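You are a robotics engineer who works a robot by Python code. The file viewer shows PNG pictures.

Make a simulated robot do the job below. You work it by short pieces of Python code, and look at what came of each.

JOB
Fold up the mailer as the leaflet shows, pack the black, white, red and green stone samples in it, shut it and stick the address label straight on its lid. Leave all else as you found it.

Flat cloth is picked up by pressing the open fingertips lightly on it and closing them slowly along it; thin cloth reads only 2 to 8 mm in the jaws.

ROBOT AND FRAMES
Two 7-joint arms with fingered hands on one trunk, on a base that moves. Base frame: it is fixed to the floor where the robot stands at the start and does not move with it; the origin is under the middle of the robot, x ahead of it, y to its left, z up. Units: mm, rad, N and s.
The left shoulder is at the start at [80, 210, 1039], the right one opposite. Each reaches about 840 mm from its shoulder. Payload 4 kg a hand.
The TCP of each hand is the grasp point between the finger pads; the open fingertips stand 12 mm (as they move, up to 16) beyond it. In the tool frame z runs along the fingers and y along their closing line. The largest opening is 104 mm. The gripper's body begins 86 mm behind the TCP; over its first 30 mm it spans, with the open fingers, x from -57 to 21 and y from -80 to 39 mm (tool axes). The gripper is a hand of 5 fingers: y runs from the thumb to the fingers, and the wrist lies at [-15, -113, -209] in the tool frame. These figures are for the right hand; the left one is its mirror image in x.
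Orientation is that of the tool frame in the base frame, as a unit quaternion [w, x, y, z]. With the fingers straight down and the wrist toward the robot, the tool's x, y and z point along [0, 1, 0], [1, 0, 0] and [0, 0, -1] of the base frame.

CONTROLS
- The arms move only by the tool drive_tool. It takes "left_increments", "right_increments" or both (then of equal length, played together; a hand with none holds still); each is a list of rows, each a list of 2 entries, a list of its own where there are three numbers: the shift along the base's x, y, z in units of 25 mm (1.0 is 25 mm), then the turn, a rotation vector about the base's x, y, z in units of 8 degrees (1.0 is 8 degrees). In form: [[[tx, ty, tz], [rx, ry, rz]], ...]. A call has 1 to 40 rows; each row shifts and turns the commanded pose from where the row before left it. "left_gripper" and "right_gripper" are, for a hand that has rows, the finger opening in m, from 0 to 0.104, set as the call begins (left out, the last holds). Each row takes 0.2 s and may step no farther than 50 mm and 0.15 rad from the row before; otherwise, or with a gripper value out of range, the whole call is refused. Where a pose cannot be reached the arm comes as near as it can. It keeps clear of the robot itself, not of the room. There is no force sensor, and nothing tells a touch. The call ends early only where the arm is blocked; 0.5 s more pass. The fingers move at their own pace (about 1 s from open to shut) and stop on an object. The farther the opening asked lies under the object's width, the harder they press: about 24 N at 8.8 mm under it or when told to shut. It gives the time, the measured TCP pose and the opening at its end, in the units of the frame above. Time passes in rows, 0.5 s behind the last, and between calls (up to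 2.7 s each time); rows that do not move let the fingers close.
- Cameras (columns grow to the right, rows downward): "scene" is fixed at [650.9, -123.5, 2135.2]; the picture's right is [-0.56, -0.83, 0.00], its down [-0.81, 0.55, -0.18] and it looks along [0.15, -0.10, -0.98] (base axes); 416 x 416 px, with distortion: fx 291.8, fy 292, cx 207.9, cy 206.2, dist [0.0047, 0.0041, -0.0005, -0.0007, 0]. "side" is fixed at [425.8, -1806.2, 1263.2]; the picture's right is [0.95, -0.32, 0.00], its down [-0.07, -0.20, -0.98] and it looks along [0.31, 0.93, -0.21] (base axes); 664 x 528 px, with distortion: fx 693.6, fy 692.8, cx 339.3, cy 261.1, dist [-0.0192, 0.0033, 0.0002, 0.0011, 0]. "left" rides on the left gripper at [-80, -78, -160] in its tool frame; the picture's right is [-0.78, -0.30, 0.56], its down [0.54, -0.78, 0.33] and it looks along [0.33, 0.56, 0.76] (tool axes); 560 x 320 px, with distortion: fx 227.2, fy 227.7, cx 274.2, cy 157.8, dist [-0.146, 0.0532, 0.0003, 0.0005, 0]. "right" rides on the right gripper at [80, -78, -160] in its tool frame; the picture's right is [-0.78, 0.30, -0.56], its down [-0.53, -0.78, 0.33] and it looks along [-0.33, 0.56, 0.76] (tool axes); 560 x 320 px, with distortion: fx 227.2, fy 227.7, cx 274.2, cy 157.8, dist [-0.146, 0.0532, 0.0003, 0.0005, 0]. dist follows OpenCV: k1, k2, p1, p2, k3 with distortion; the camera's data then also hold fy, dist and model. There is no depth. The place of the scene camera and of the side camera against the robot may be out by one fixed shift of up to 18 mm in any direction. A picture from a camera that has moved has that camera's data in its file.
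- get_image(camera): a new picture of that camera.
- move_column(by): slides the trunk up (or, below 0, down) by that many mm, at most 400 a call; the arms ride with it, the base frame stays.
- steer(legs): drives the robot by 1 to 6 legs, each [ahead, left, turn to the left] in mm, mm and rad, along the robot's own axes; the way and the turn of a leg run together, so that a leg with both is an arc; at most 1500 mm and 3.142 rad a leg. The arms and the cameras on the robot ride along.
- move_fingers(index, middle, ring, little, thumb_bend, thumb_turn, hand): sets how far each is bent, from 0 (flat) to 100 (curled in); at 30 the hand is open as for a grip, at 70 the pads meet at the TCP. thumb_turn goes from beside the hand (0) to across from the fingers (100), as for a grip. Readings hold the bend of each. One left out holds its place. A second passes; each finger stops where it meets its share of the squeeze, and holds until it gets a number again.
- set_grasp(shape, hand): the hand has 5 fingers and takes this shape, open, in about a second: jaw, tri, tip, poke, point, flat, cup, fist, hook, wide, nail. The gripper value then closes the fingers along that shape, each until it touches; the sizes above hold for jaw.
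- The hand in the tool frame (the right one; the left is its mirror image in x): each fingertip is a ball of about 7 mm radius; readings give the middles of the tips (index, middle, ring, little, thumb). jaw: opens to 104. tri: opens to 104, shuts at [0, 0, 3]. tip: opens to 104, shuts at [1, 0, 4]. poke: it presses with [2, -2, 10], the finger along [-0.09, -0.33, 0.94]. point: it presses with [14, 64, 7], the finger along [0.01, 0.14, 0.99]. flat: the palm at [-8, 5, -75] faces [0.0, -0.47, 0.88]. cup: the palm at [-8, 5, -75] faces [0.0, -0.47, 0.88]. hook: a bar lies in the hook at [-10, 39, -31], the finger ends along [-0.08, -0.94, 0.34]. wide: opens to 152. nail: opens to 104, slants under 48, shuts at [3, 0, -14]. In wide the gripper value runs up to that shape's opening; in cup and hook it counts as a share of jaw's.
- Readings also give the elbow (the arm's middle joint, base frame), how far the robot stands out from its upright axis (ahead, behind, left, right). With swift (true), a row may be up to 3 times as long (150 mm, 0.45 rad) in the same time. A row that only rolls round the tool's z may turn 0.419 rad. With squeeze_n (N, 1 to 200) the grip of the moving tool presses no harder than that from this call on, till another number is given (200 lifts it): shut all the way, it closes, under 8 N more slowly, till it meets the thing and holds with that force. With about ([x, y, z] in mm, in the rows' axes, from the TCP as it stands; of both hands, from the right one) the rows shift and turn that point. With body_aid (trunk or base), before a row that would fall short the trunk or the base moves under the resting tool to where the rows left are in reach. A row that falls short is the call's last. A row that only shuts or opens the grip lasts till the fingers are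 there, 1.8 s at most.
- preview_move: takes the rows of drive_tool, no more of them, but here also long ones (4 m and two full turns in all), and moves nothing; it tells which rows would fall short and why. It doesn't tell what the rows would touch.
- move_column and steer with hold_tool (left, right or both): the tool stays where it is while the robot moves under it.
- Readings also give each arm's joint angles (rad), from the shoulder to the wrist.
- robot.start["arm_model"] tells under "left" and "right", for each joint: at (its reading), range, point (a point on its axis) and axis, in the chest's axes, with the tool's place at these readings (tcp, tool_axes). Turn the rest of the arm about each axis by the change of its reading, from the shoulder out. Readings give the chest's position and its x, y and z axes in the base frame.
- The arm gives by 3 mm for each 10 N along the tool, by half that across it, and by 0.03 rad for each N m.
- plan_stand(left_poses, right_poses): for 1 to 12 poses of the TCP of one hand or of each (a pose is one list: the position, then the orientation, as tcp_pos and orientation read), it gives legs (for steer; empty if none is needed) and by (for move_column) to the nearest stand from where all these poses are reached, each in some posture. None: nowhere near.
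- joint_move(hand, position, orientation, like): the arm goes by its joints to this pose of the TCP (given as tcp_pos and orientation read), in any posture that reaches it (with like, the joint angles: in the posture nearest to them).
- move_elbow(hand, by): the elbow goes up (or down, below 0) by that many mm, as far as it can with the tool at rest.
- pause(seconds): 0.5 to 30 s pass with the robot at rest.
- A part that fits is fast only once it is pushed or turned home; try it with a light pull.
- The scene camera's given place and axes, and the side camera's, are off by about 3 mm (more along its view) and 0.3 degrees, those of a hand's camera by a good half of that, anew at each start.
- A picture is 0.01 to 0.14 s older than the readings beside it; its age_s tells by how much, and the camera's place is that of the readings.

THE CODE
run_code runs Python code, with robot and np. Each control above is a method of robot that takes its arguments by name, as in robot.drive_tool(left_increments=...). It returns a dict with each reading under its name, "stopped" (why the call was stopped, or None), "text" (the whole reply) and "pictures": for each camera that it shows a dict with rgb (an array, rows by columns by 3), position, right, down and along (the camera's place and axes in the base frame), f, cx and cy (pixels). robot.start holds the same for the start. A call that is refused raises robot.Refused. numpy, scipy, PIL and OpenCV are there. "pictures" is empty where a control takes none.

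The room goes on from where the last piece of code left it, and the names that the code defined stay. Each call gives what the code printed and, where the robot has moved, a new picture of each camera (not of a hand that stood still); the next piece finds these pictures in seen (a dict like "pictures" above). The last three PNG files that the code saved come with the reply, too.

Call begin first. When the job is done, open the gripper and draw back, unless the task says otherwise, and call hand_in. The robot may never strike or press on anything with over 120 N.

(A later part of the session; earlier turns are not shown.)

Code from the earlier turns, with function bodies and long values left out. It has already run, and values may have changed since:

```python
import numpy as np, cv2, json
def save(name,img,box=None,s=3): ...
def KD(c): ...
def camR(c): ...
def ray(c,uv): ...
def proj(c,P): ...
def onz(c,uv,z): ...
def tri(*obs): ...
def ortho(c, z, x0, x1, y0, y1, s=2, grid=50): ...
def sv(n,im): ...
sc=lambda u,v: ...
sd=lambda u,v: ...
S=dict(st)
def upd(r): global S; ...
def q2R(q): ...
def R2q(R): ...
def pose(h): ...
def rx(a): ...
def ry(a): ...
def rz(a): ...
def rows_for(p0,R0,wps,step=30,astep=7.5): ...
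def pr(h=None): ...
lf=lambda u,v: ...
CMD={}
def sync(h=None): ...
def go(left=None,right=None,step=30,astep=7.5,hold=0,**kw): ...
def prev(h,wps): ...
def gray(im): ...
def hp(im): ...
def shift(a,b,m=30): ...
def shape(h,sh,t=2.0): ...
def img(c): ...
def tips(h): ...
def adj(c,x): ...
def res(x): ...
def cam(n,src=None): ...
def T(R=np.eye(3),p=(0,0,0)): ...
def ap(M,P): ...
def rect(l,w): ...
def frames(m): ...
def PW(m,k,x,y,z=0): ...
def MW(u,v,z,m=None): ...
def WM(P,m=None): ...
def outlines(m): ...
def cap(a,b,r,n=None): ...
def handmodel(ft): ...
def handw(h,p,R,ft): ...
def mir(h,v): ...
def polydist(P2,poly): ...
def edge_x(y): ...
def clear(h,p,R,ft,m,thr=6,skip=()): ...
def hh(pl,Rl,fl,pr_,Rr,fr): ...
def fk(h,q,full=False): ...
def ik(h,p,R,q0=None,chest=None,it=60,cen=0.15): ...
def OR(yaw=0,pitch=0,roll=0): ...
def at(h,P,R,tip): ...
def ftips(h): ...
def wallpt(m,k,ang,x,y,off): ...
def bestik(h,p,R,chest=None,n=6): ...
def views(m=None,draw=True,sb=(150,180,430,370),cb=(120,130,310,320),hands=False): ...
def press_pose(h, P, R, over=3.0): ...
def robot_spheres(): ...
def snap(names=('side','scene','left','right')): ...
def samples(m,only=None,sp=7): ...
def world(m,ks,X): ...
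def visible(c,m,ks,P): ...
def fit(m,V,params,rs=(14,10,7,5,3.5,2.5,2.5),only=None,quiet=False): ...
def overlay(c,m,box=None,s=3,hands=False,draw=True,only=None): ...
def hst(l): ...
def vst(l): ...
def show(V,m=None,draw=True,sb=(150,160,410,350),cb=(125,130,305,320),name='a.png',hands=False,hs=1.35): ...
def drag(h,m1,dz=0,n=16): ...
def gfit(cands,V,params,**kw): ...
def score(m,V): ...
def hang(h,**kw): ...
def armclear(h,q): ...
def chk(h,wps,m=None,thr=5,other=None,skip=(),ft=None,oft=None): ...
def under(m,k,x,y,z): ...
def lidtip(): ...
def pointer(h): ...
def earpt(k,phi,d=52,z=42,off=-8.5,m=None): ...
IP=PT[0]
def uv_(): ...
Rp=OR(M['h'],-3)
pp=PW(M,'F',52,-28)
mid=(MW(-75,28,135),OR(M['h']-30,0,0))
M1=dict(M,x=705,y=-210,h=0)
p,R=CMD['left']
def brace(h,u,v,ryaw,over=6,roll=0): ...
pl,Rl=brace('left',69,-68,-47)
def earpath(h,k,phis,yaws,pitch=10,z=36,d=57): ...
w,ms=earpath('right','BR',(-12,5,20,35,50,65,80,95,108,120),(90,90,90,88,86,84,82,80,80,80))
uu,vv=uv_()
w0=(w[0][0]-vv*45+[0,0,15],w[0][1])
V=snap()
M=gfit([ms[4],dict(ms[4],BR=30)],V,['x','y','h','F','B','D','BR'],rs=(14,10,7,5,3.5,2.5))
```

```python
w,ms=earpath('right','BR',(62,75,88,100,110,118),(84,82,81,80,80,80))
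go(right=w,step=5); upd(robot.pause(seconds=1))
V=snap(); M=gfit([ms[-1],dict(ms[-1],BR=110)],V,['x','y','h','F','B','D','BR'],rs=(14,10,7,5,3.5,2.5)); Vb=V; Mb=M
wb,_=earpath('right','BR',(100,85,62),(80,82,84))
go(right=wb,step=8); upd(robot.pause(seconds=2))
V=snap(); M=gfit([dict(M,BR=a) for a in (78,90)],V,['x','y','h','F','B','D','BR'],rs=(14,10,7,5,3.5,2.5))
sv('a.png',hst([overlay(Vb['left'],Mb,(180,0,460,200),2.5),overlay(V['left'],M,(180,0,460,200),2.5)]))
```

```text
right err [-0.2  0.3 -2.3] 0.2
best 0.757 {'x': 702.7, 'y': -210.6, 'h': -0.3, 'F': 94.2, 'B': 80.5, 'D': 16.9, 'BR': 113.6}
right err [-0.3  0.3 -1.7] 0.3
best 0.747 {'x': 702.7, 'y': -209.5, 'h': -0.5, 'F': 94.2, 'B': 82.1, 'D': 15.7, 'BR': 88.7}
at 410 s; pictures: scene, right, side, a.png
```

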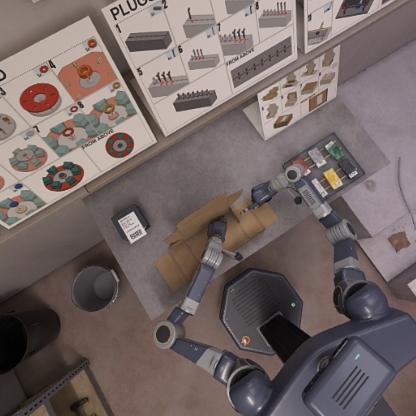

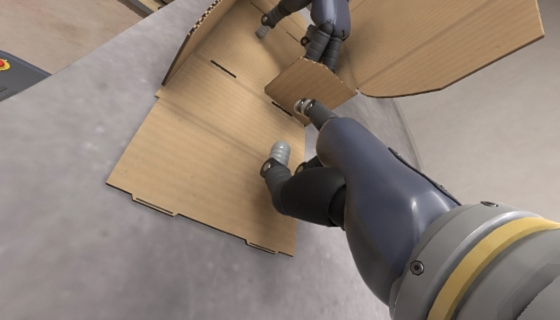

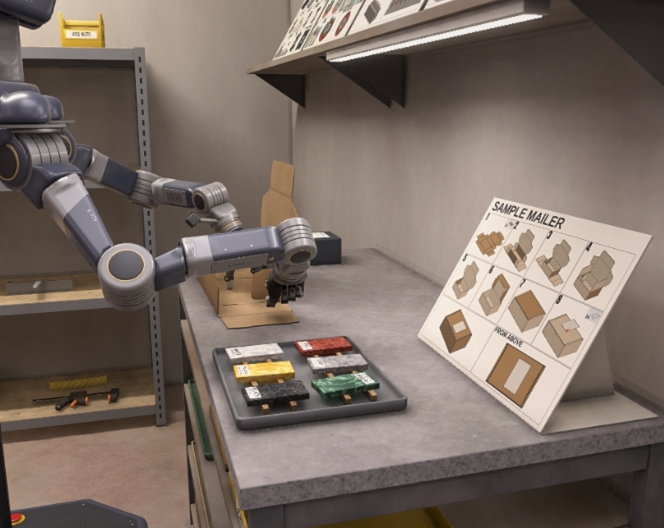

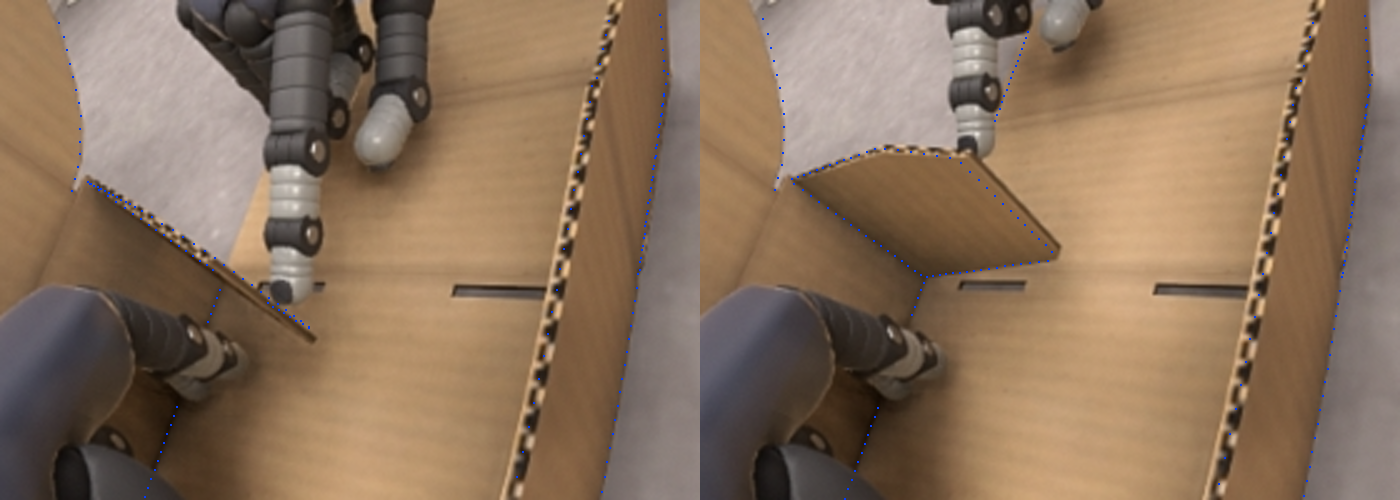

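```python
M=gfit([dict(M,B=b,D=d) for b,d in ((82,0),(86,-3),(90,-10))],V,['x','y','h','F','B','D','BR','K'],rs=(25,14,10,7,5,3.5,2.5)); show(V,sb=(150,130,350,350))
print(clear('left',*pose('left'),ftips('left'),M,6,skip=('base',)))
```

```text
best 0.855 {'x': 702.5, 'y': -209.7, 'h': -0.3, 'F': 94.3, 'B': 83.7, 'D': 0.6, 'BR': 88.3, 'K': -3.5}
{'B:middle_m': 2.6, 'B:middle': 3.6, 'table:index': 2.9, 'table:middle': 2.3, 'table:thumb': 1.0}
at 410 s; pictures: a.png
```

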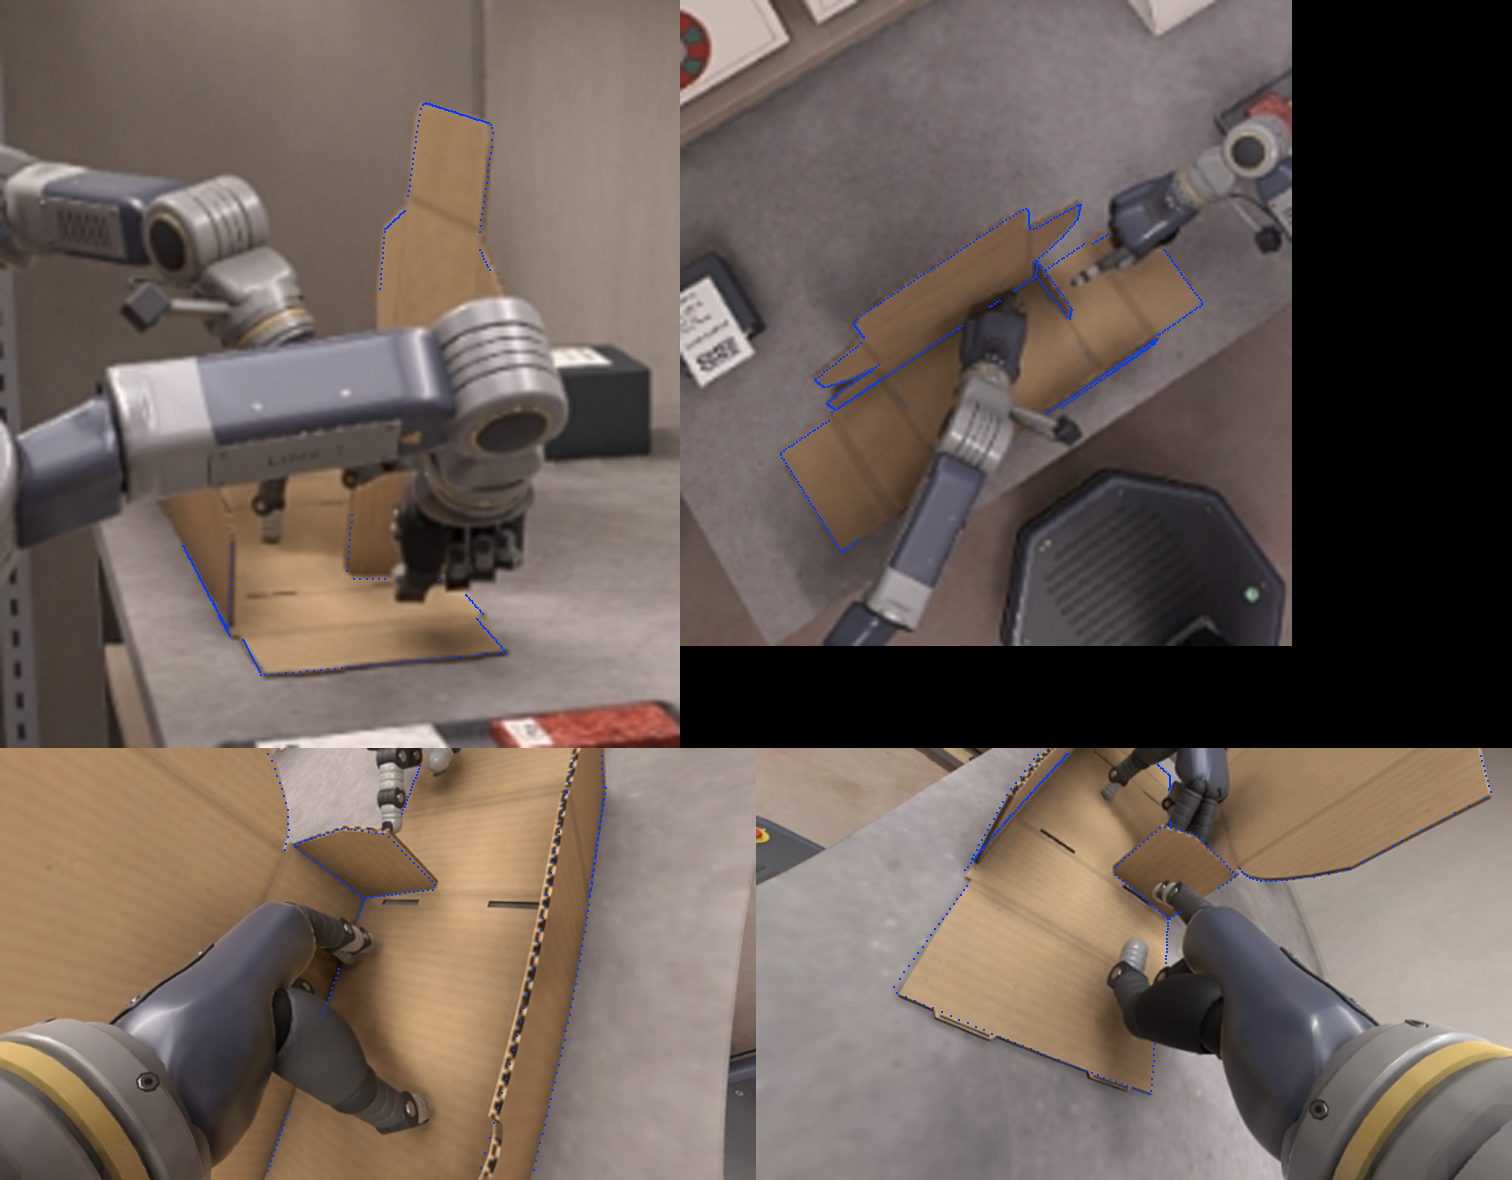

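```python
M.update(K=0,D=0)
w,ms=earpath('right','FR',(-14,0,15,30,45,60),(92,92,92,92,92,92))
uu,vv=uv_(); w0=(w[0][0]-vv*50+[0,0,15],w[0][1]); p,R=CMD['right']
wa=[(p-vv*70+[0,0,15],R),w0,w[0]]
chk('right',wa+w[3::2],[M]*3+ms[3::2],thr=3); print(prev('right',wa+w))
go(right=wa,step=20); go(right=w[1:],step=5); upd(robot.pause(seconds=1))
V=snap(); M=gfit([ms[-1],dict(ms[-1],FR=40)],V,['x','y','h','F','B','BR','FR'],rs=(14,10,7,5,3.5,2.5))
if abs(M['FR']-60)<10:
    w,ms=earpath('right','FR',(72,85,98,108,118),(92,92,92,92,92))
    go(right=w,step=5); upd(robot.pause(seconds=1))
    V=snap(); M=gfit([ms[-1],dict(ms[-1],FR=110)],V,['x','y','h','F','B','BR','FR'],rs=(14,10,7,5,3.5,2.5))
    wb,_=earpath('right','FR',(100,85,62),(92,92,92))
    go(right=wb,step=8); upd(robot.pause(seconds=2))
    V=snap(); M=gfit([dict(M,FR=a) for a in (78,90)],V,['x','y','h','F','B','BR','FR'],rs=(14,10,7,5,3.5,2.5))
show(V,sb=(150,130,350,350))
```

```text
0 [ 743. -525.  871.] ik 0.0 0.4 arm 103 hh 135 {}
1 [ 616. -522.  866.] ik 0.0 0.37 arm 102 hh 194 {}
2 [ 616. -472.  851.] ik 0.0 0.5 arm 90 hh 161 {}
3 [ 658. -472.  848.] ik 0.0 0.52 arm 90 hh 132 {'FR:index_m': 2.9, 'FR:index': -0.5}
4 [ 682. -454.  848.] ik 0.0 0.54 arm 89 hh 102 {'FR:index': -0.9}
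every row is in reach
right fingertips at the last pose, as now bent (base frame): [[668.0, -366.0, 883.0], [692.0, -471.0, 900.0], [707.0, -474.0, 906.0], [719.0, -475.0, 910.0], [663.0, -429.0, 877.0]]
right err [-0.2  1.1 -1.6] 0.3
right err [ 0.7 -0.5 -2.1] 0.2
best 0.86 {'x': 703.4, 'y': -209.6, 'h': 0.6, 'F': 93.0, 'B': 83.8, 'BR': 84.2, 'FR': 58.8}
right err [-1.7 -1.  -3.5] 0.3
best 0.822 {'x': 704.5, 'y': -208.9, 'h': 0.5, 'F': 89.1, 'B': 84.0, 'BR': 83.8, 'FR': 115.0}
right err [ 0.4 -0.9 -3.9] 0.3
best 0.829 {'x': 703.5, 'y': -208.4, 'h': 0.5, 'F': 88.4, 'B': 83.8, 'BR': 85.8, 'FR': 88.2}
at 435 s; pictures: scene, right, side, a.png
```

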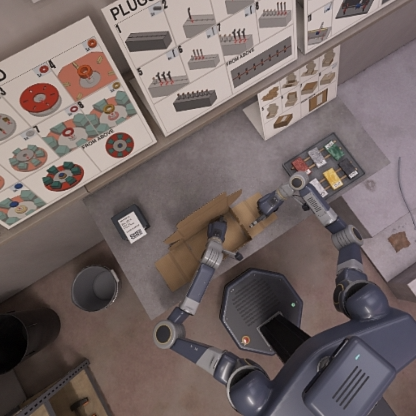

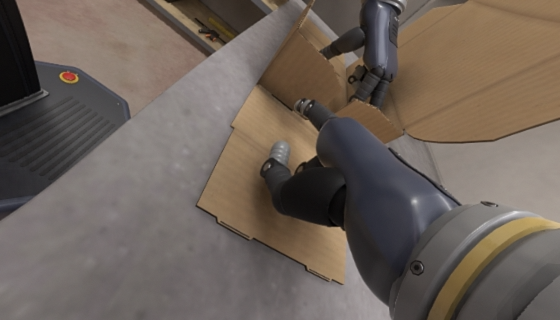

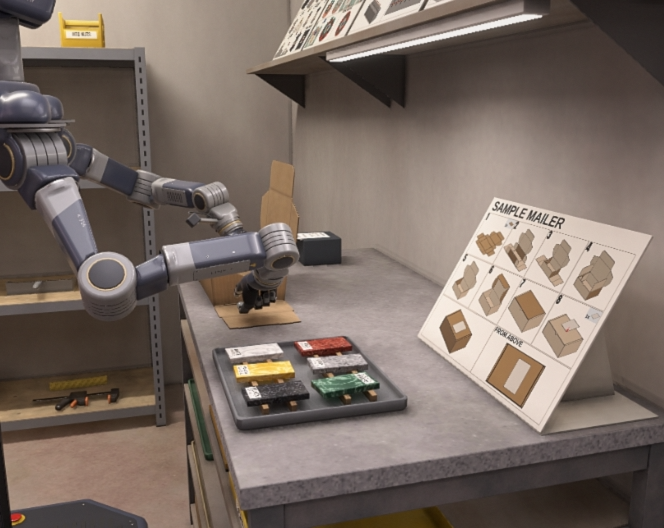

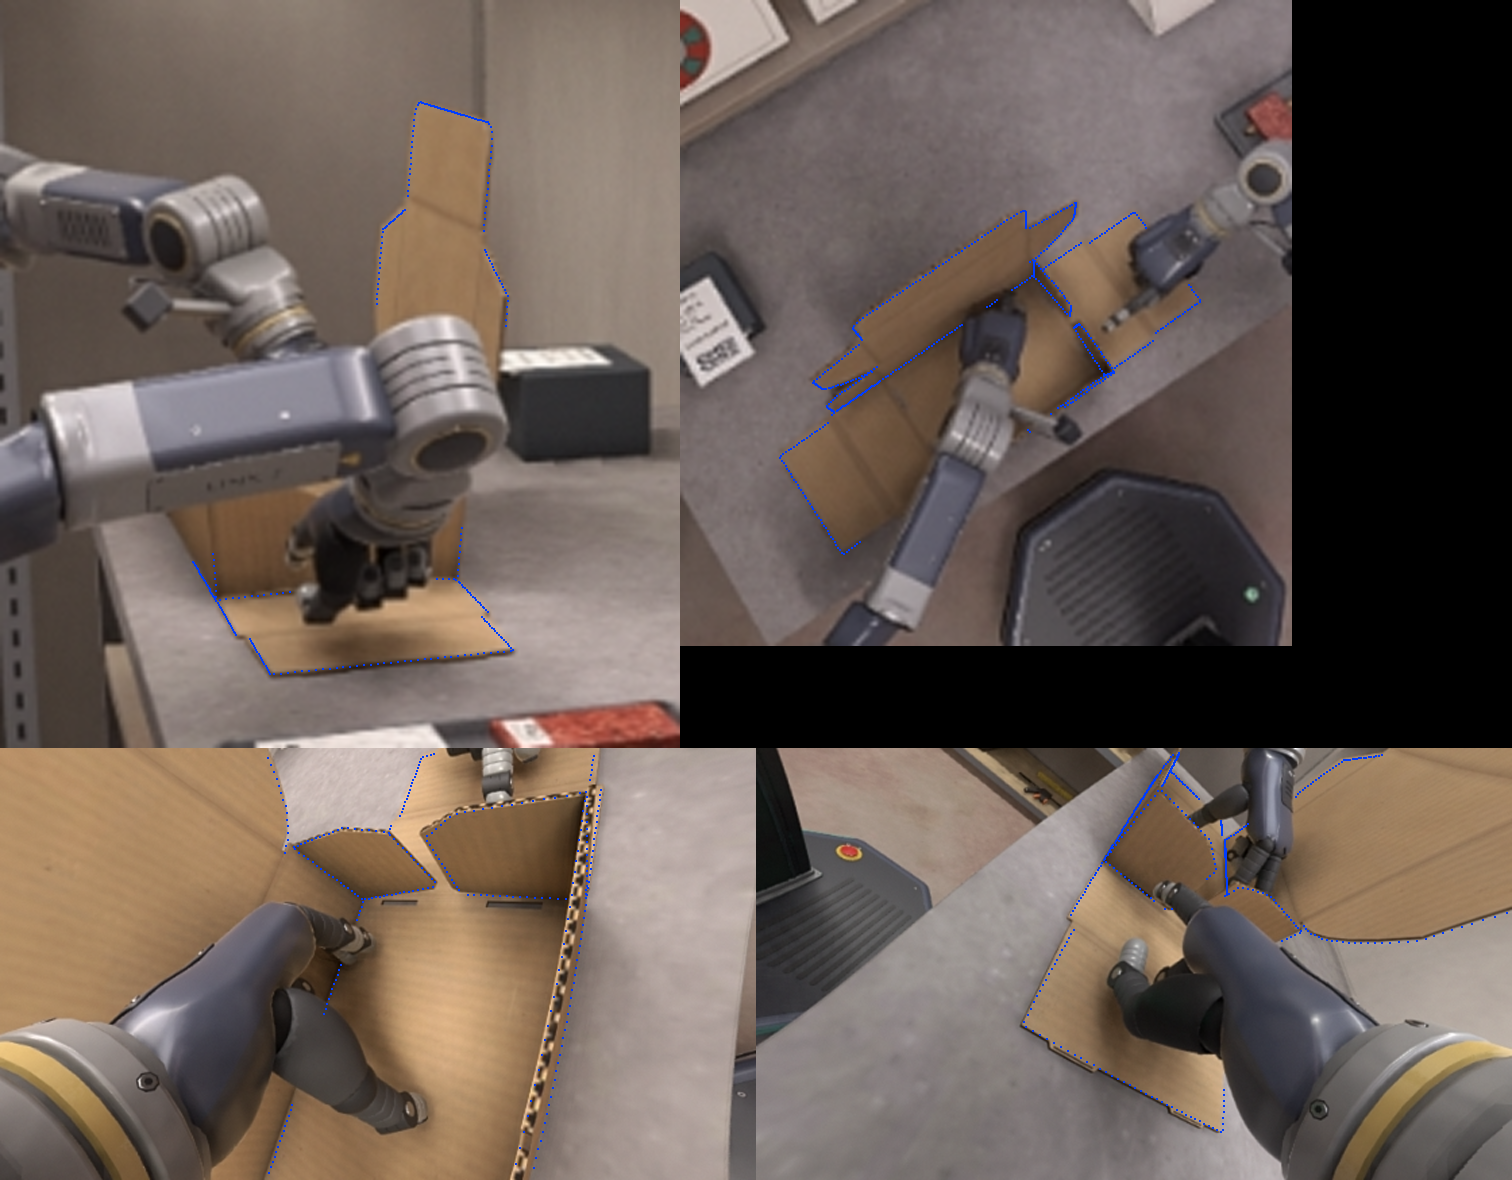

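```python
uu,vv=uv_(); p,R=CMD['right']; pl,Rl=CMD['left']
go(right=[(p-vv*40+[0,0,30],R),(MW(-40,-300,170),OR(50,0))],left=[(pl+[0,0,12]-uu*4,Rl),(pl-uu*40+[0,0,120],Rl),(MW(-60,150,170),OR(-60,5))],step=18)
upd(robot.set_grasp(shape='tri',hand='right'))
print(pointer('left').tolist())
go(left=(MW(40,340,90),OR(-88,10)),right=(MW(-45,0,135),OR(47,0.8)),right_gripper=0.104)
V=snap(); M=gfit([M],V,['x','y','h','F','B','D','BR','FR'])
prr,Rr=brace('right',69,68,47)
w=[(prr-uu*16+[0,0,60],Rr),(prr-uu*8+[0,0,14],Rr),(prr+[0,0,9],Rr),(prr,Rr)]
chk('right',w,dict(M,BL=120),thr=4,skip=('base',))
wl,ms=earpath('left','BL',(-14,0,15,30,45,60),(-88,-88,-88,-88,-86,-84))
w0=(wl[0][0]+vv*45+[0,0,15],wl[0][1])
chk('left',[w0,wl[0],wl[3]],[M,M,ms[3]],thr=3,other=(prr,Rr)); print(prev('left',[w0]+wl))
```

```text
left err [-1.   2.3  0.4] 0.2
right err [ 0.7 -1.5 -2.5] 0.3
[[10.4, 83.3, -11.0], [-9.5, -7.3, -56.4], [-24.7, -10.0, -61.9], [-36.8, -9.9, -67.7], [18.1, 31.1, -26.3]]
left err [ 0.1  3.5 -0.5] 0.3
right err [-0.5  0.7 -2.9] 0.4
best 0.836 {'x': 702.4, 'y': -208.2, 'h': 0.4, 'F': 89.7, 'B': 84.4, 'D': -1.4, 'BR': 88.1, 'FR': 89.7}
0 [ 708. -177.  917.] ik 0.0 0.82 arm 123 hh 168 {'BL:index': 3.7}
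1 [ 716. -177.  871.] ik 0.0 0.91 arm 111 hh 177 {}
2 [ 724. -177.  866.] ik 0.0 0.93 arm 109 hh 179 {'B:middle_m': 0.7, 'B:middle': 1.7}
3 [ 724. -177.  857.] ik 0.0 0.94 arm 104 hh 182 {'B:middle_p': 3.8, 'B:middle_m': -0.2, 'B:middle': 0.8, 'D:palm': 3.3, 'table:index': -2.6, 'table:middle': -4.0, 'table:thumb': -4.6}
0 [813. 101. 862.] ik 159.5 0.0 arm 194 hh 141 {}
1 [813.  56. 847.] ik 0.0 0.02 arm 132 hh 99 {}
2 [771.  56. 851.] ik 0.0 0.38 arm 137 hh 88 {}
left hand would fall short: row 2 (row 2: joint 4 at its end (1 is at the shoulder); short by 19.0 mm and 0.0 rad; another posture of the arm reaches the last pose; with body_aid the robot looks for a place from which the rows are in reach)
left fingertips at the last pose, as now bent (base frame): [[739.0, -39.0, 878.0], [747.0, 58.0, 908.0], [762.0, 64.0, 913.0], [774.0, 66.0, 918.0], [725.0, 13.0, 886.0]]
at 451 s; pictures: scene, right, left, side
```

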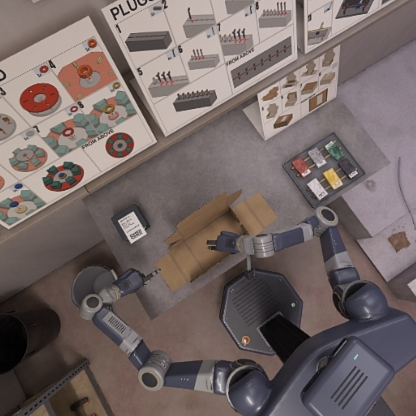

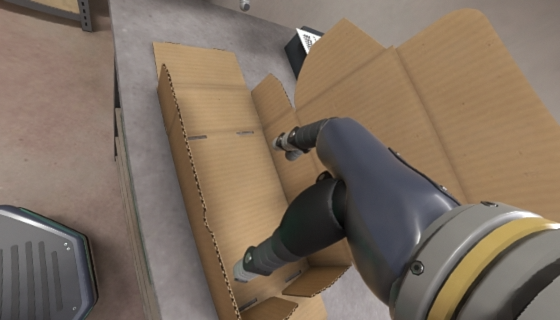

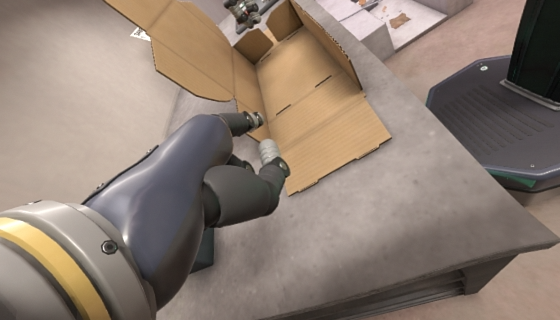

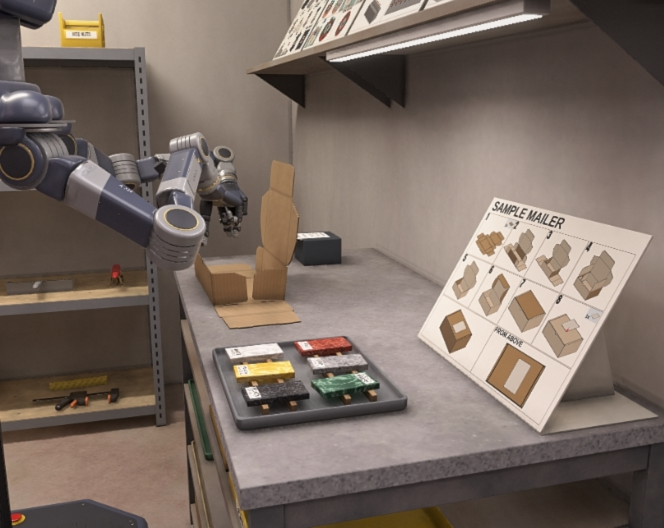

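```python
r=upd(robot.steer(legs=[[30,25,0]])); sync(); print(S['robot x, y, heading'],S['chest position'],S['left_bend'],S['left_fingertips'][0])
upd(robot.move_fingers(index=0,hand='left')); upd(robot.pause(seconds=1)); IP=ftips('left')[0]; print(IP)
V=snap(); M=gfit([M],V,['x','y','h','F','B','D','BR','FR'])
uu,vv=uv_(); prr,Rr=brace('right',70,68,47)
w=[(prr-uu*16+[0,0,60],Rr),(prr-uu*8+[0,0,14],Rr),(prr+[0,0,9],Rr),(prr,Rr)]
go(right=(MW(-20,10,130),Rr)); go(right=w[:3],step=12); go(right=w[3:],step=3); print(WM(tips('right'))[[0,1,4]])
wl,ms=earpath('left','BL',(-14,0,15,30,45,60),(-88,-88,-88,-88,-86,-84))
w0=(wl[0][0]+vv*42+[0,0,15],wl[0][1]); t=prev('left',[w0]+wl); print(t)
if t.startswith('every'):
    go(left=[w0,wl[0]],step=20); go(left=wl[1:],step=5); upd(robot.pause(seconds=1))
    V=snap(); M=gfit([ms[-1],dict(ms[-1],BL=40)],V,['x','y','h','F','B','BL'],rs=(14,10,7,5,3.5,2.5))
    if abs(M['BL']-60)<10:
        w,ms=earpath('left','BL',(72,85,98,108,119),(-82,-81,-80,-80,-80))
        go(left=w,step=5); upd(robot.pause(seconds=1))
        V=snap(); M=gfit([ms[-1],dict(ms[-1],BL=110)],V,['x','y','h','F','B','BL'],rs=(14,10,7,5,3.5,2.5))
        wb,_=earpath('left','BL',(100,85,62),(-80,-82,-84))
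        go(left=wb,step=8); upd(robot.pause(seconds=2))
        V=snap(); M=gfit([dict(M,BL=a) for a in (78,90)],V,['x','y','h','F','B','BL'],rs=(14,10,7,5,3.5,2.5))
    show(V,sb=(150,130,350,350))
```

```text
[240.1, -205.2, -0.002] [244.5, -203.4, 1189.7] [11.0, 100.0, 100.0, 100.0, 98.0, 87.0] [-10.3, 81.4, -9.4]
[10.3 81.4 -9.4]
best 0.85 {'x': 702.9, 'y': -207.5, 'h': 0.3, 'F': 89.9, 'B': 83.8, 'D': -0.6, 'BR': 89.0, 'FR': 85.1}
right err [-2.3 -0.9  0.9] 0.4
right err [ 0.9  0.1 -1.4] 0.1
right err [-0.6  1.2  4.4] 1.1
[[ 56.4  81.9   9.8]
 [ 69.5  69.2   8.5]
 [-19.3 -11.2   7.8]]
every row is in reach
left fingertips at the last pose, as now bent (base frame): [[742.0, -53.0, 895.0], [751.0, 45.0, 926.0], [766.0, 50.0, 930.0], [778.0, 52.0, 935.0], [729.0, -1.0, 903.0]]
left err [-1.1 -2.   1.3] 0.4
left err [ 1.6 -1.6  1.6] 0.2
best 0.816 {'x': 705.0, 'y': -206.9, 'h': 0.4, 'F': 87.7, 'B': 89.8, 'BL': 79.1}
at 468 s; pictures: scene, right, left, side, a.png
```

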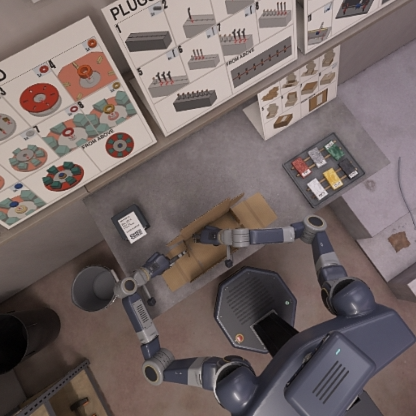

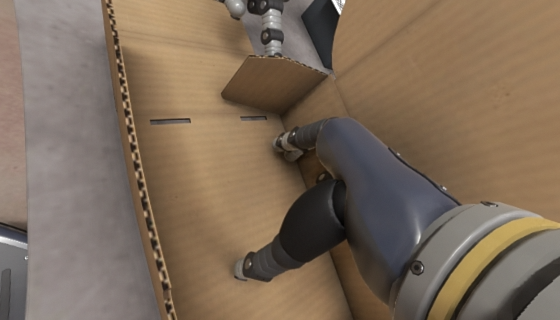

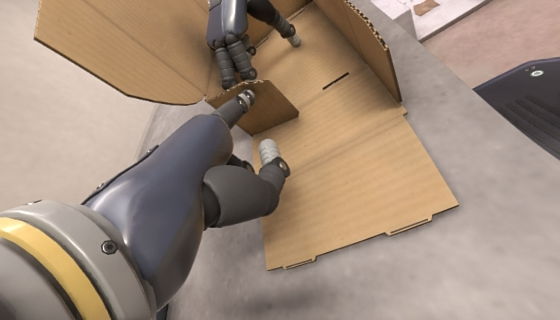

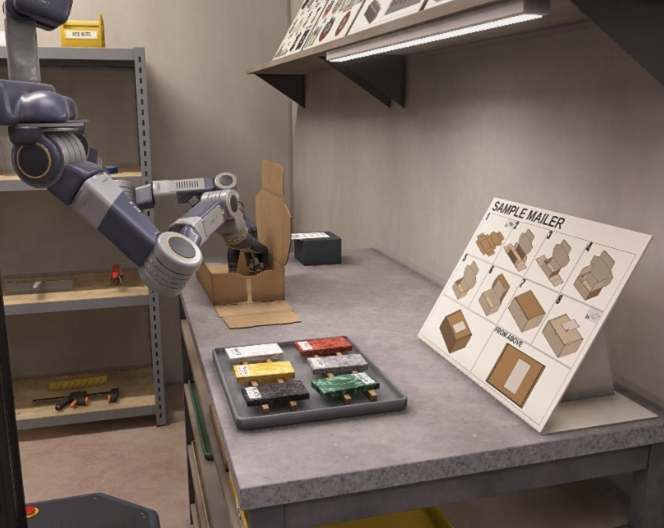

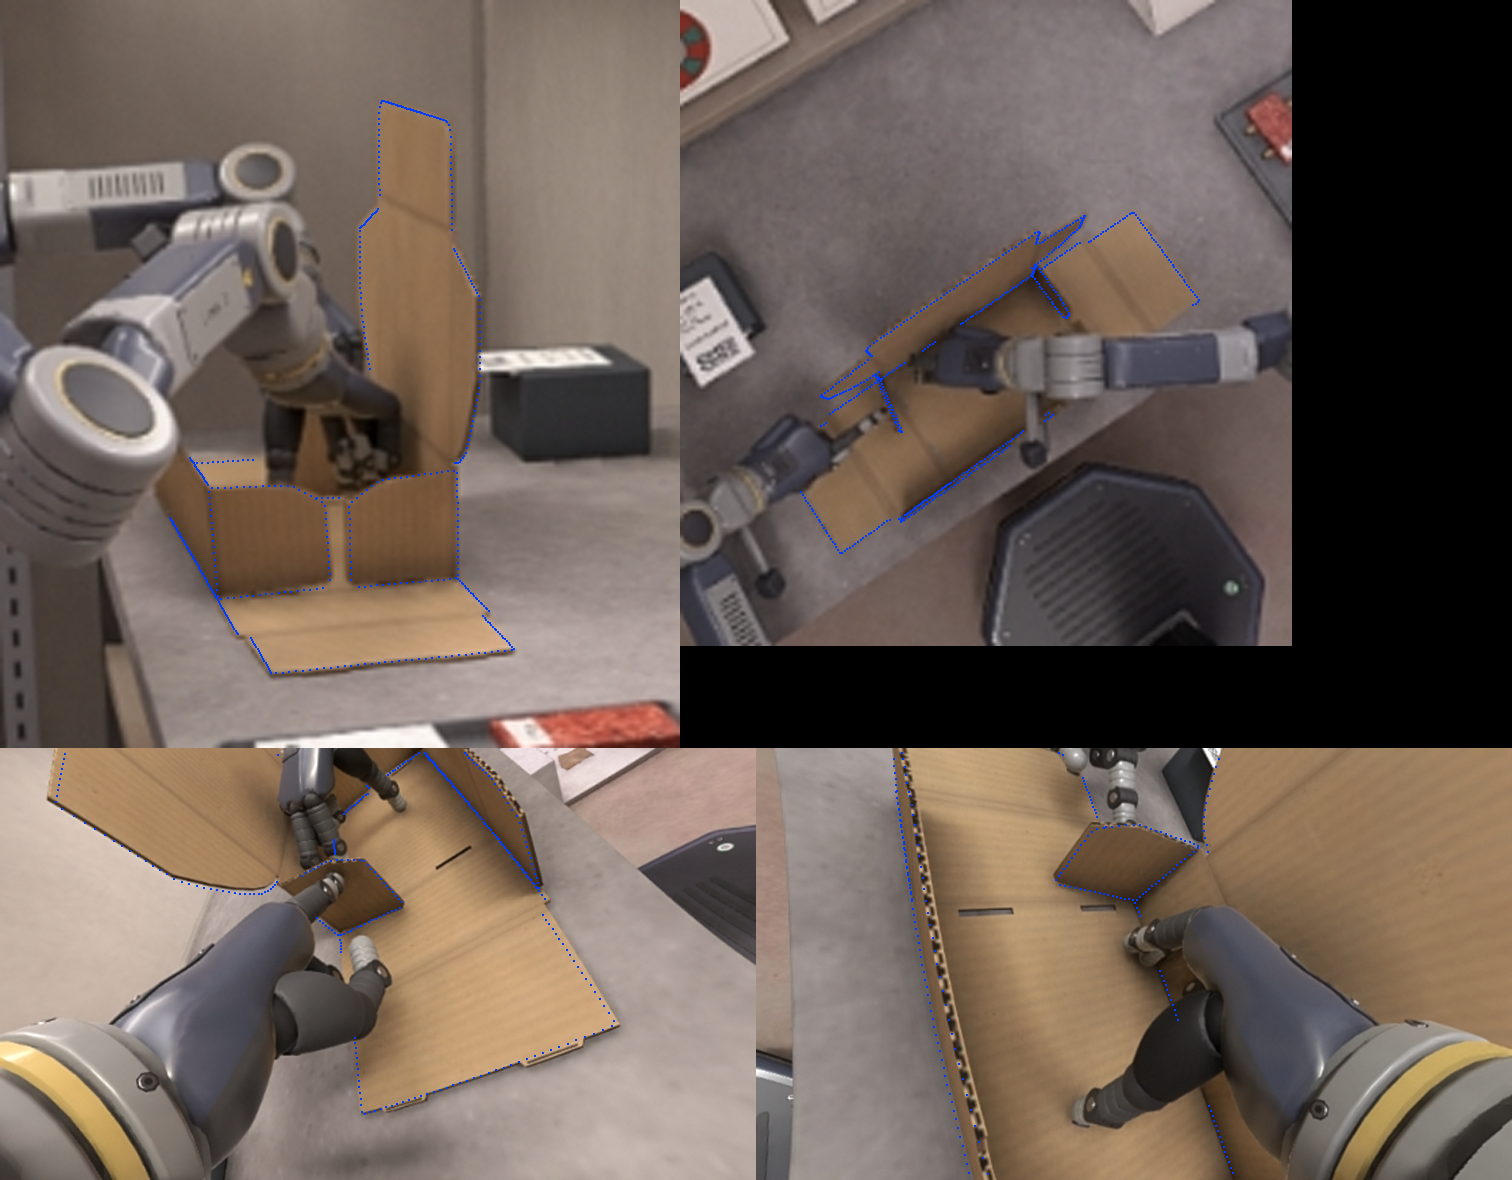

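```python
IP=ftips('left')[0]; print(IP)
w,ms=earpath('left','BL',(85,98,108,118),(-82,-81,-80,-80))
go(left=w,step=5); upd(robot.pause(seconds=1))
V=snap(); M=gfit([ms[-1],dict(ms[-1],BL=110)],V,['x','y','h','F','B','BL'],rs=(14,10,7,5,3.5,2.5))
wb,_=earpath('left','BL',(100,85,62),(-80,-82,-84))
go(left=wb,step=8); upd(robot.pause(seconds=2))
V=snap(); M=gfit([dict(M,BL=a) for a in (78,90)],V,['x','y','h','F','B','BL'],rs=(14,10,7,5,3.5,2.5))
IP=ftips('left')[0]
w,ms=earpath('left','FL',(-14,0,15,30,45,60),(-92,)*6)
w0=(w[0][0]+vv*50+[0,0,15],w[0][1]); p,R=CMD['left']
wa=[(p+vv*70+[0,0,15],R),w0,w[0]]; t=prev('left',wa+w); print(t[:100])
if t.startswith('every'):
    go(left=wa,step=20); go(left=w[1:],step=5); upd(robot.pause(seconds=1))
    V=snap(); M=gfit([ms[-1],dict(ms[-1],FL=40)],V,['x','y','h','F','B','BL','FL'],rs=(14,10,7,5,3.5,2.5))
    if abs(M['FL']-60)<10:
        w,ms=earpath('left','FL',(72,85,98,108,118),(-92,)*5)
        go(left=w,step=5); upd(robot.pause(seconds=1))
        V=snap(); M=gfit([ms[-1],dict(ms[-1],FL=110)],V,['x','y','h','F','B','BL','FL'],rs=(14,10,7,5,3.5,2.5))
        wb,_=earpath('left','FL',(100,85,62),(-92,)*3)
        go(left=wb,step=8); upd(robot.pause(seconds=2))
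        V=snap(); M=gfit([dict(M,FL=a) for a in (78,90)],V,['x','y','h','F','B','BL','FL'],rs=(14,10,7,5,3.5,2.5))
show(V,sb=(150,130,350,350))
```

```text
[  7.3  96.5 -24.7]
left err [2.1 0.  2.2] 0.4
best 0.832 {'x': 703.9, 'y': -209.1, 'h': 0.6, 'F': 88.7, 'B': 83.4, 'BL': 118.9}
left err [ 2.1 -2.1  2.9] 0.3
best 0.837 {'x': 704.9, 'y': -208.3, 'h': 0.4, 'F': 88.3, 'B': 83.9, 'BL': 88.7}
every row is in reach
left fingertips at the last pose, as now bent (base frame): [[669.0, -55.0, 89
left err [ 0.9 -3.7  1.3] 0.4
left err [ 2.  -1.5  1.3] 0.3
best 0.843 {'x': 704.0, 'y': -209.1, 'h': 0.2, 'F': 93.5, 'B': 83.9, 'BL': 88.1, 'FL': 67.8}
left err [ 1.8 -0.6  1.5] 0.4
best 0.856 {'x': 705.3, 'y': -208.7, 'h': 0.3, 'F': 90.1, 'B': 84.2, 'BL': 86.8, 'FL': 121.4}
left err [ 2.2 -0.6  0.9] 0.3
best 0.849 {'x': 704.3, 'y': -208.6, 'h': 0.3, 'F': 89.5, 'B': 83.9, 'BL': 86.4, 'FL': 92.3}
at 507 s; pictures: scene, left, side, a.png
```

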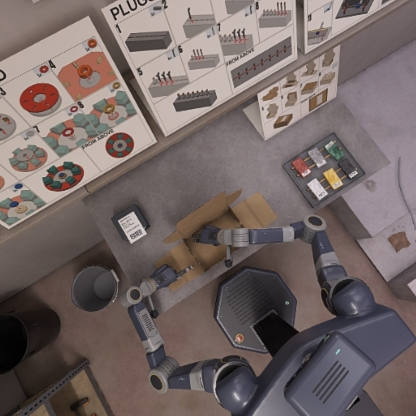

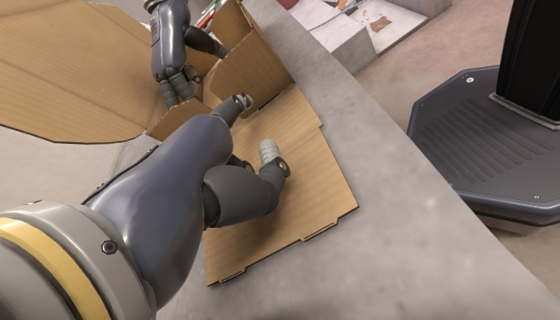

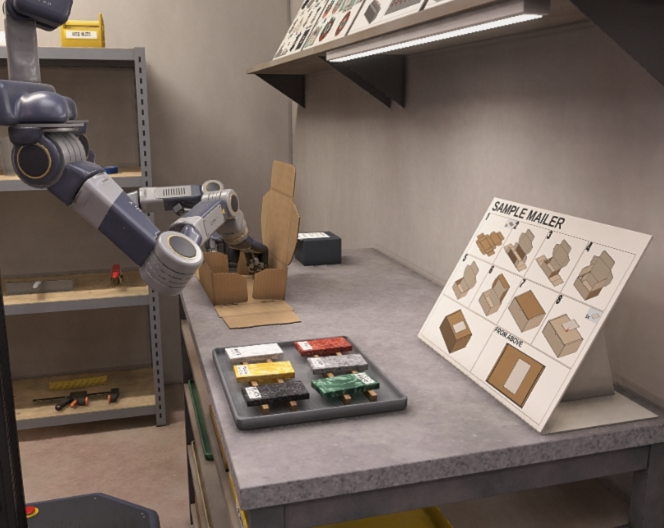

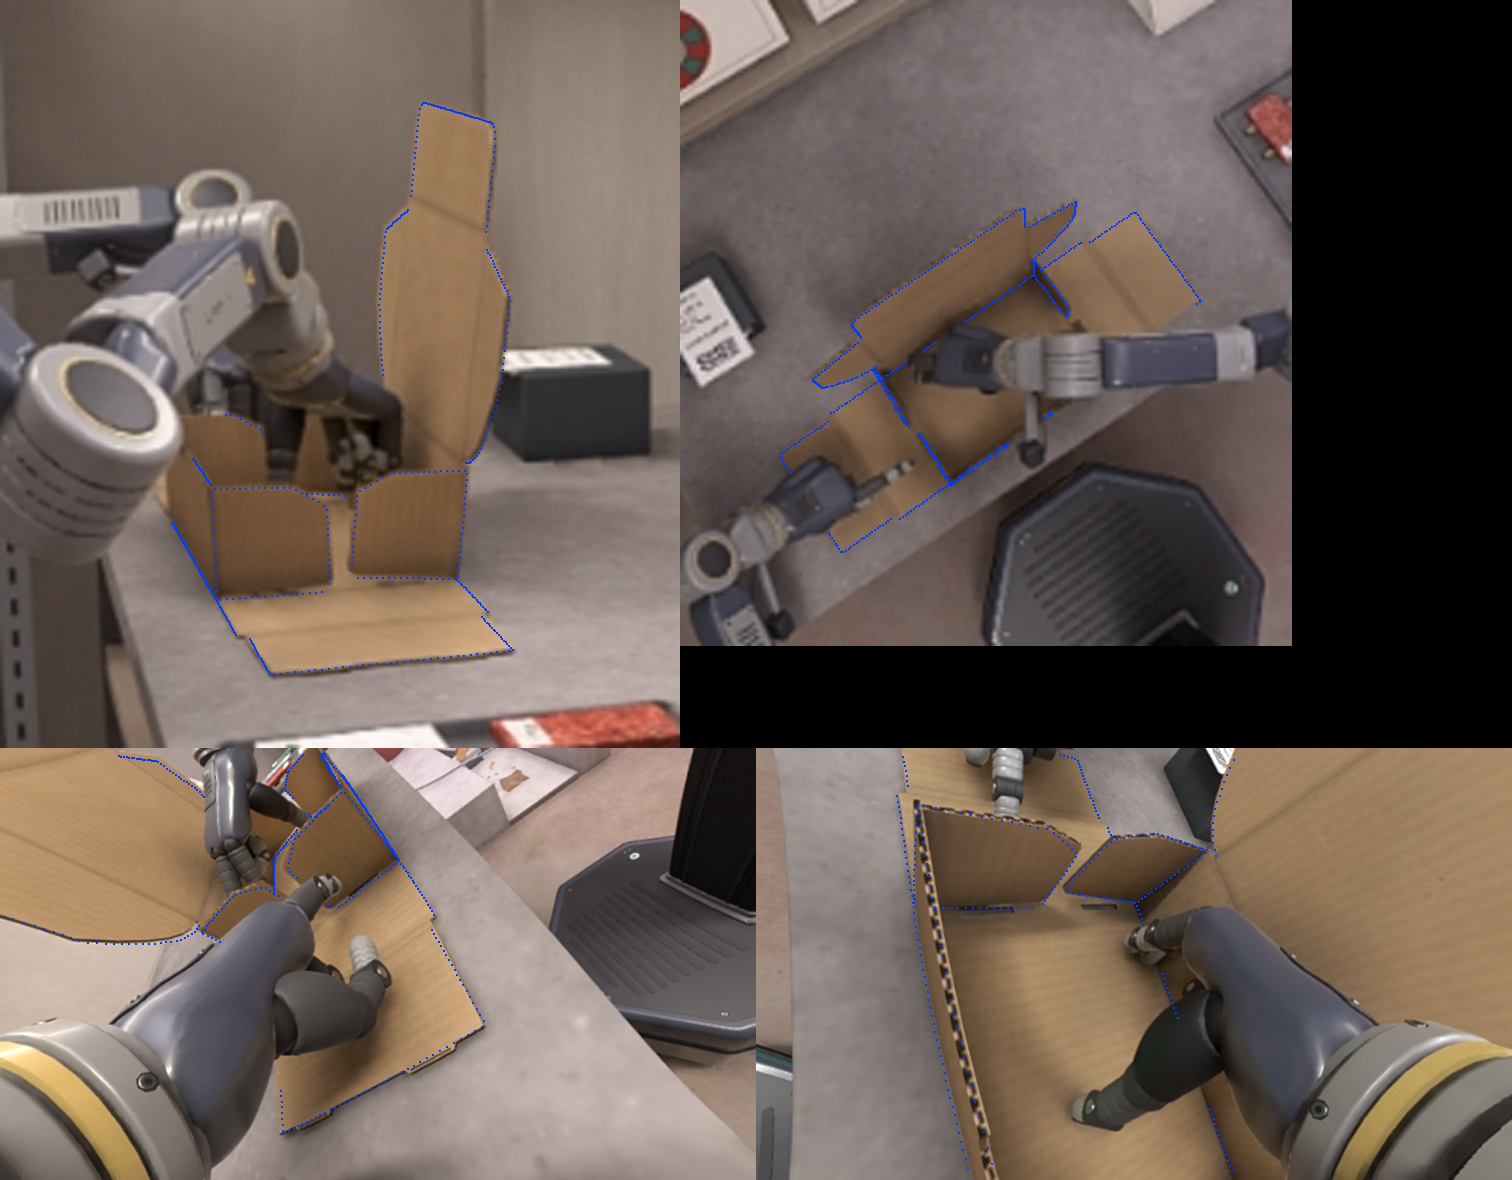

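```python
uu,vv=uv_(); p,R=CMD['left']
go(left=[(p+vv*50+[0,0,40],R),(MW(0,330,120),OR(-90,0))],step=20)
shape('left','nail',2)
for g in (0.06,0.045,0.03):
    go(left=CMD['left'],left_gripper=g,hold=6); print(g,S['left_grip_width'],S['left_bend'],S['left_fingertips'][0],S['left_fingertips'][4])
go(left=(MW(0,330,60),OR(-90,0)),left_gripper=0.044,hold=4); print(S['left_fingertips'])
V=snap(('left','right')); save('a.png',V['left']['rgb'],(170,90,390,300),4)
```

```text
left err [ 2.2 -1.8  1.8] 0.3
left err [ 2.1 -1.6  1.9] 0.3
0.06 60.2 [50.0, 93.0, 95.0, 96.0, 38.0, 100.0] [0.4, 37.2, -5.6] [0.4, -38.4, -5.7]
left err [ 2.1 -1.8  2. ] 0.3
0.045 44.1 [62.0, 93.0, 95.0, 96.0, 40.0, 100.0] [-0.5, 30.4, -13.6] [-0.1, -29.8, -15.0]
left err [ 2.  -1.9  2. ] 0.3
0.03 30.2 [70.0, 93.0, 95.0, 96.0, 50.0, 100.0] [-2.0, 23.0, -13.7] [-2.5, -22.4, -14.9]
left err [ 1.5 -1.9  2.2] 0.3
[[-0.8, 28.8, -13.4], [8.7, -4.2, -46.4], [24.6, -7.1, -54.9], [35.8, -8.1, -62.2], [-0.9, -30.0, -15.1]]
at 524 s; pictures: scene, left, side, a.png
```

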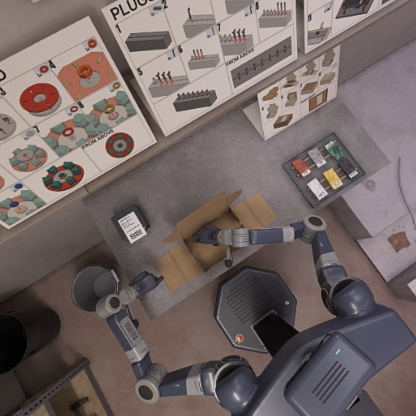

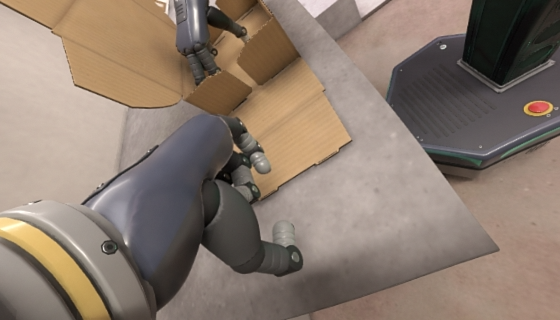

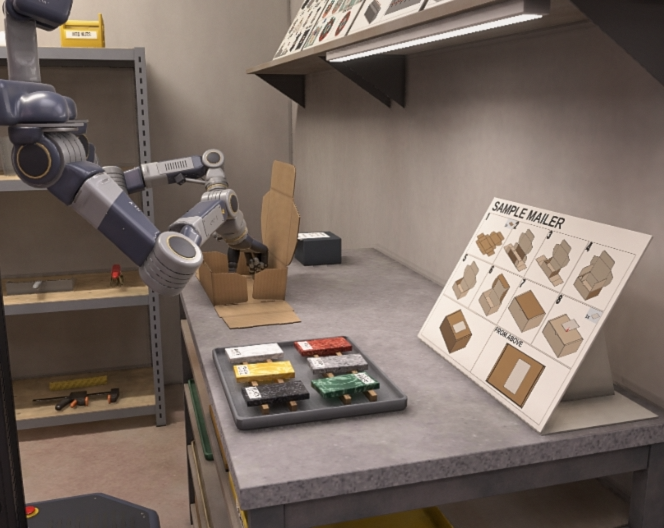

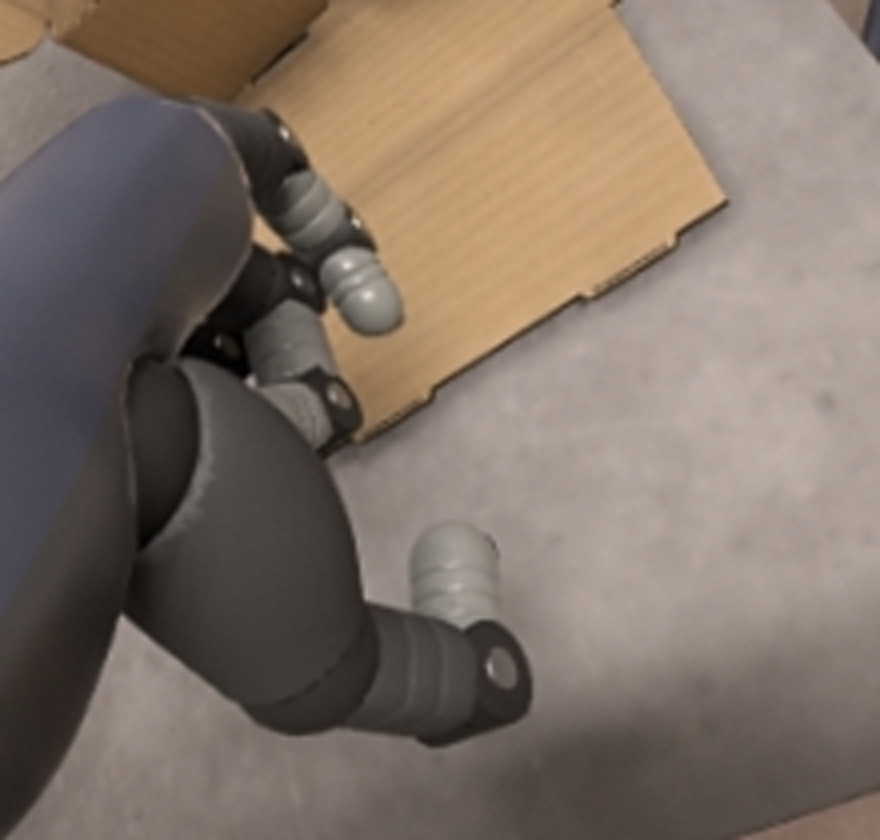

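```python
Rn=OR(M['h']-90,7); TN=ftips('left')[4]
p,R=at('left',MW(0,301,20),Rn,TN)
go(left=(p,R),step=12)
for z in (13,11,9,7.5):
    go(left=at('left',MW(0,301,z),Rn,TN)); print(z,WM(tips('left'))[[0,4]].round(1).tolist(),(pose('left')[0]-CMD['left'][0]).round(1))
```

```text
left err [ 2.6 -1.3  1.4] 0.4
left err [ 1.1 -1.2  2.5] 0.4
13 [[1.0, 241.2, 20.9], [1.2, 299.8, 15.7]] [ 1.1 -1.2  2.5]
left err [ 1.5 -1.   1.7] 0.4
11 [[1.4, 241.4, 18.1], [1.6, 300.0, 12.9]] [ 1.5 -1.   1.7]
left err [ 1.9 -1.4  1.9] 0.4
9 [[1.8, 241.0, 16.3], [2.0, 299.6, 11.1]] [ 1.9 -1.4  1.9]
left err [ 1.8 -1.6  2.4] 0.4
7.5 [[1.7, 240.8, 15.3], [1.9, 299.4, 10.1]] [ 1.8 -1.6  2.4]
at 530 s; pictures: scene, left, side
```

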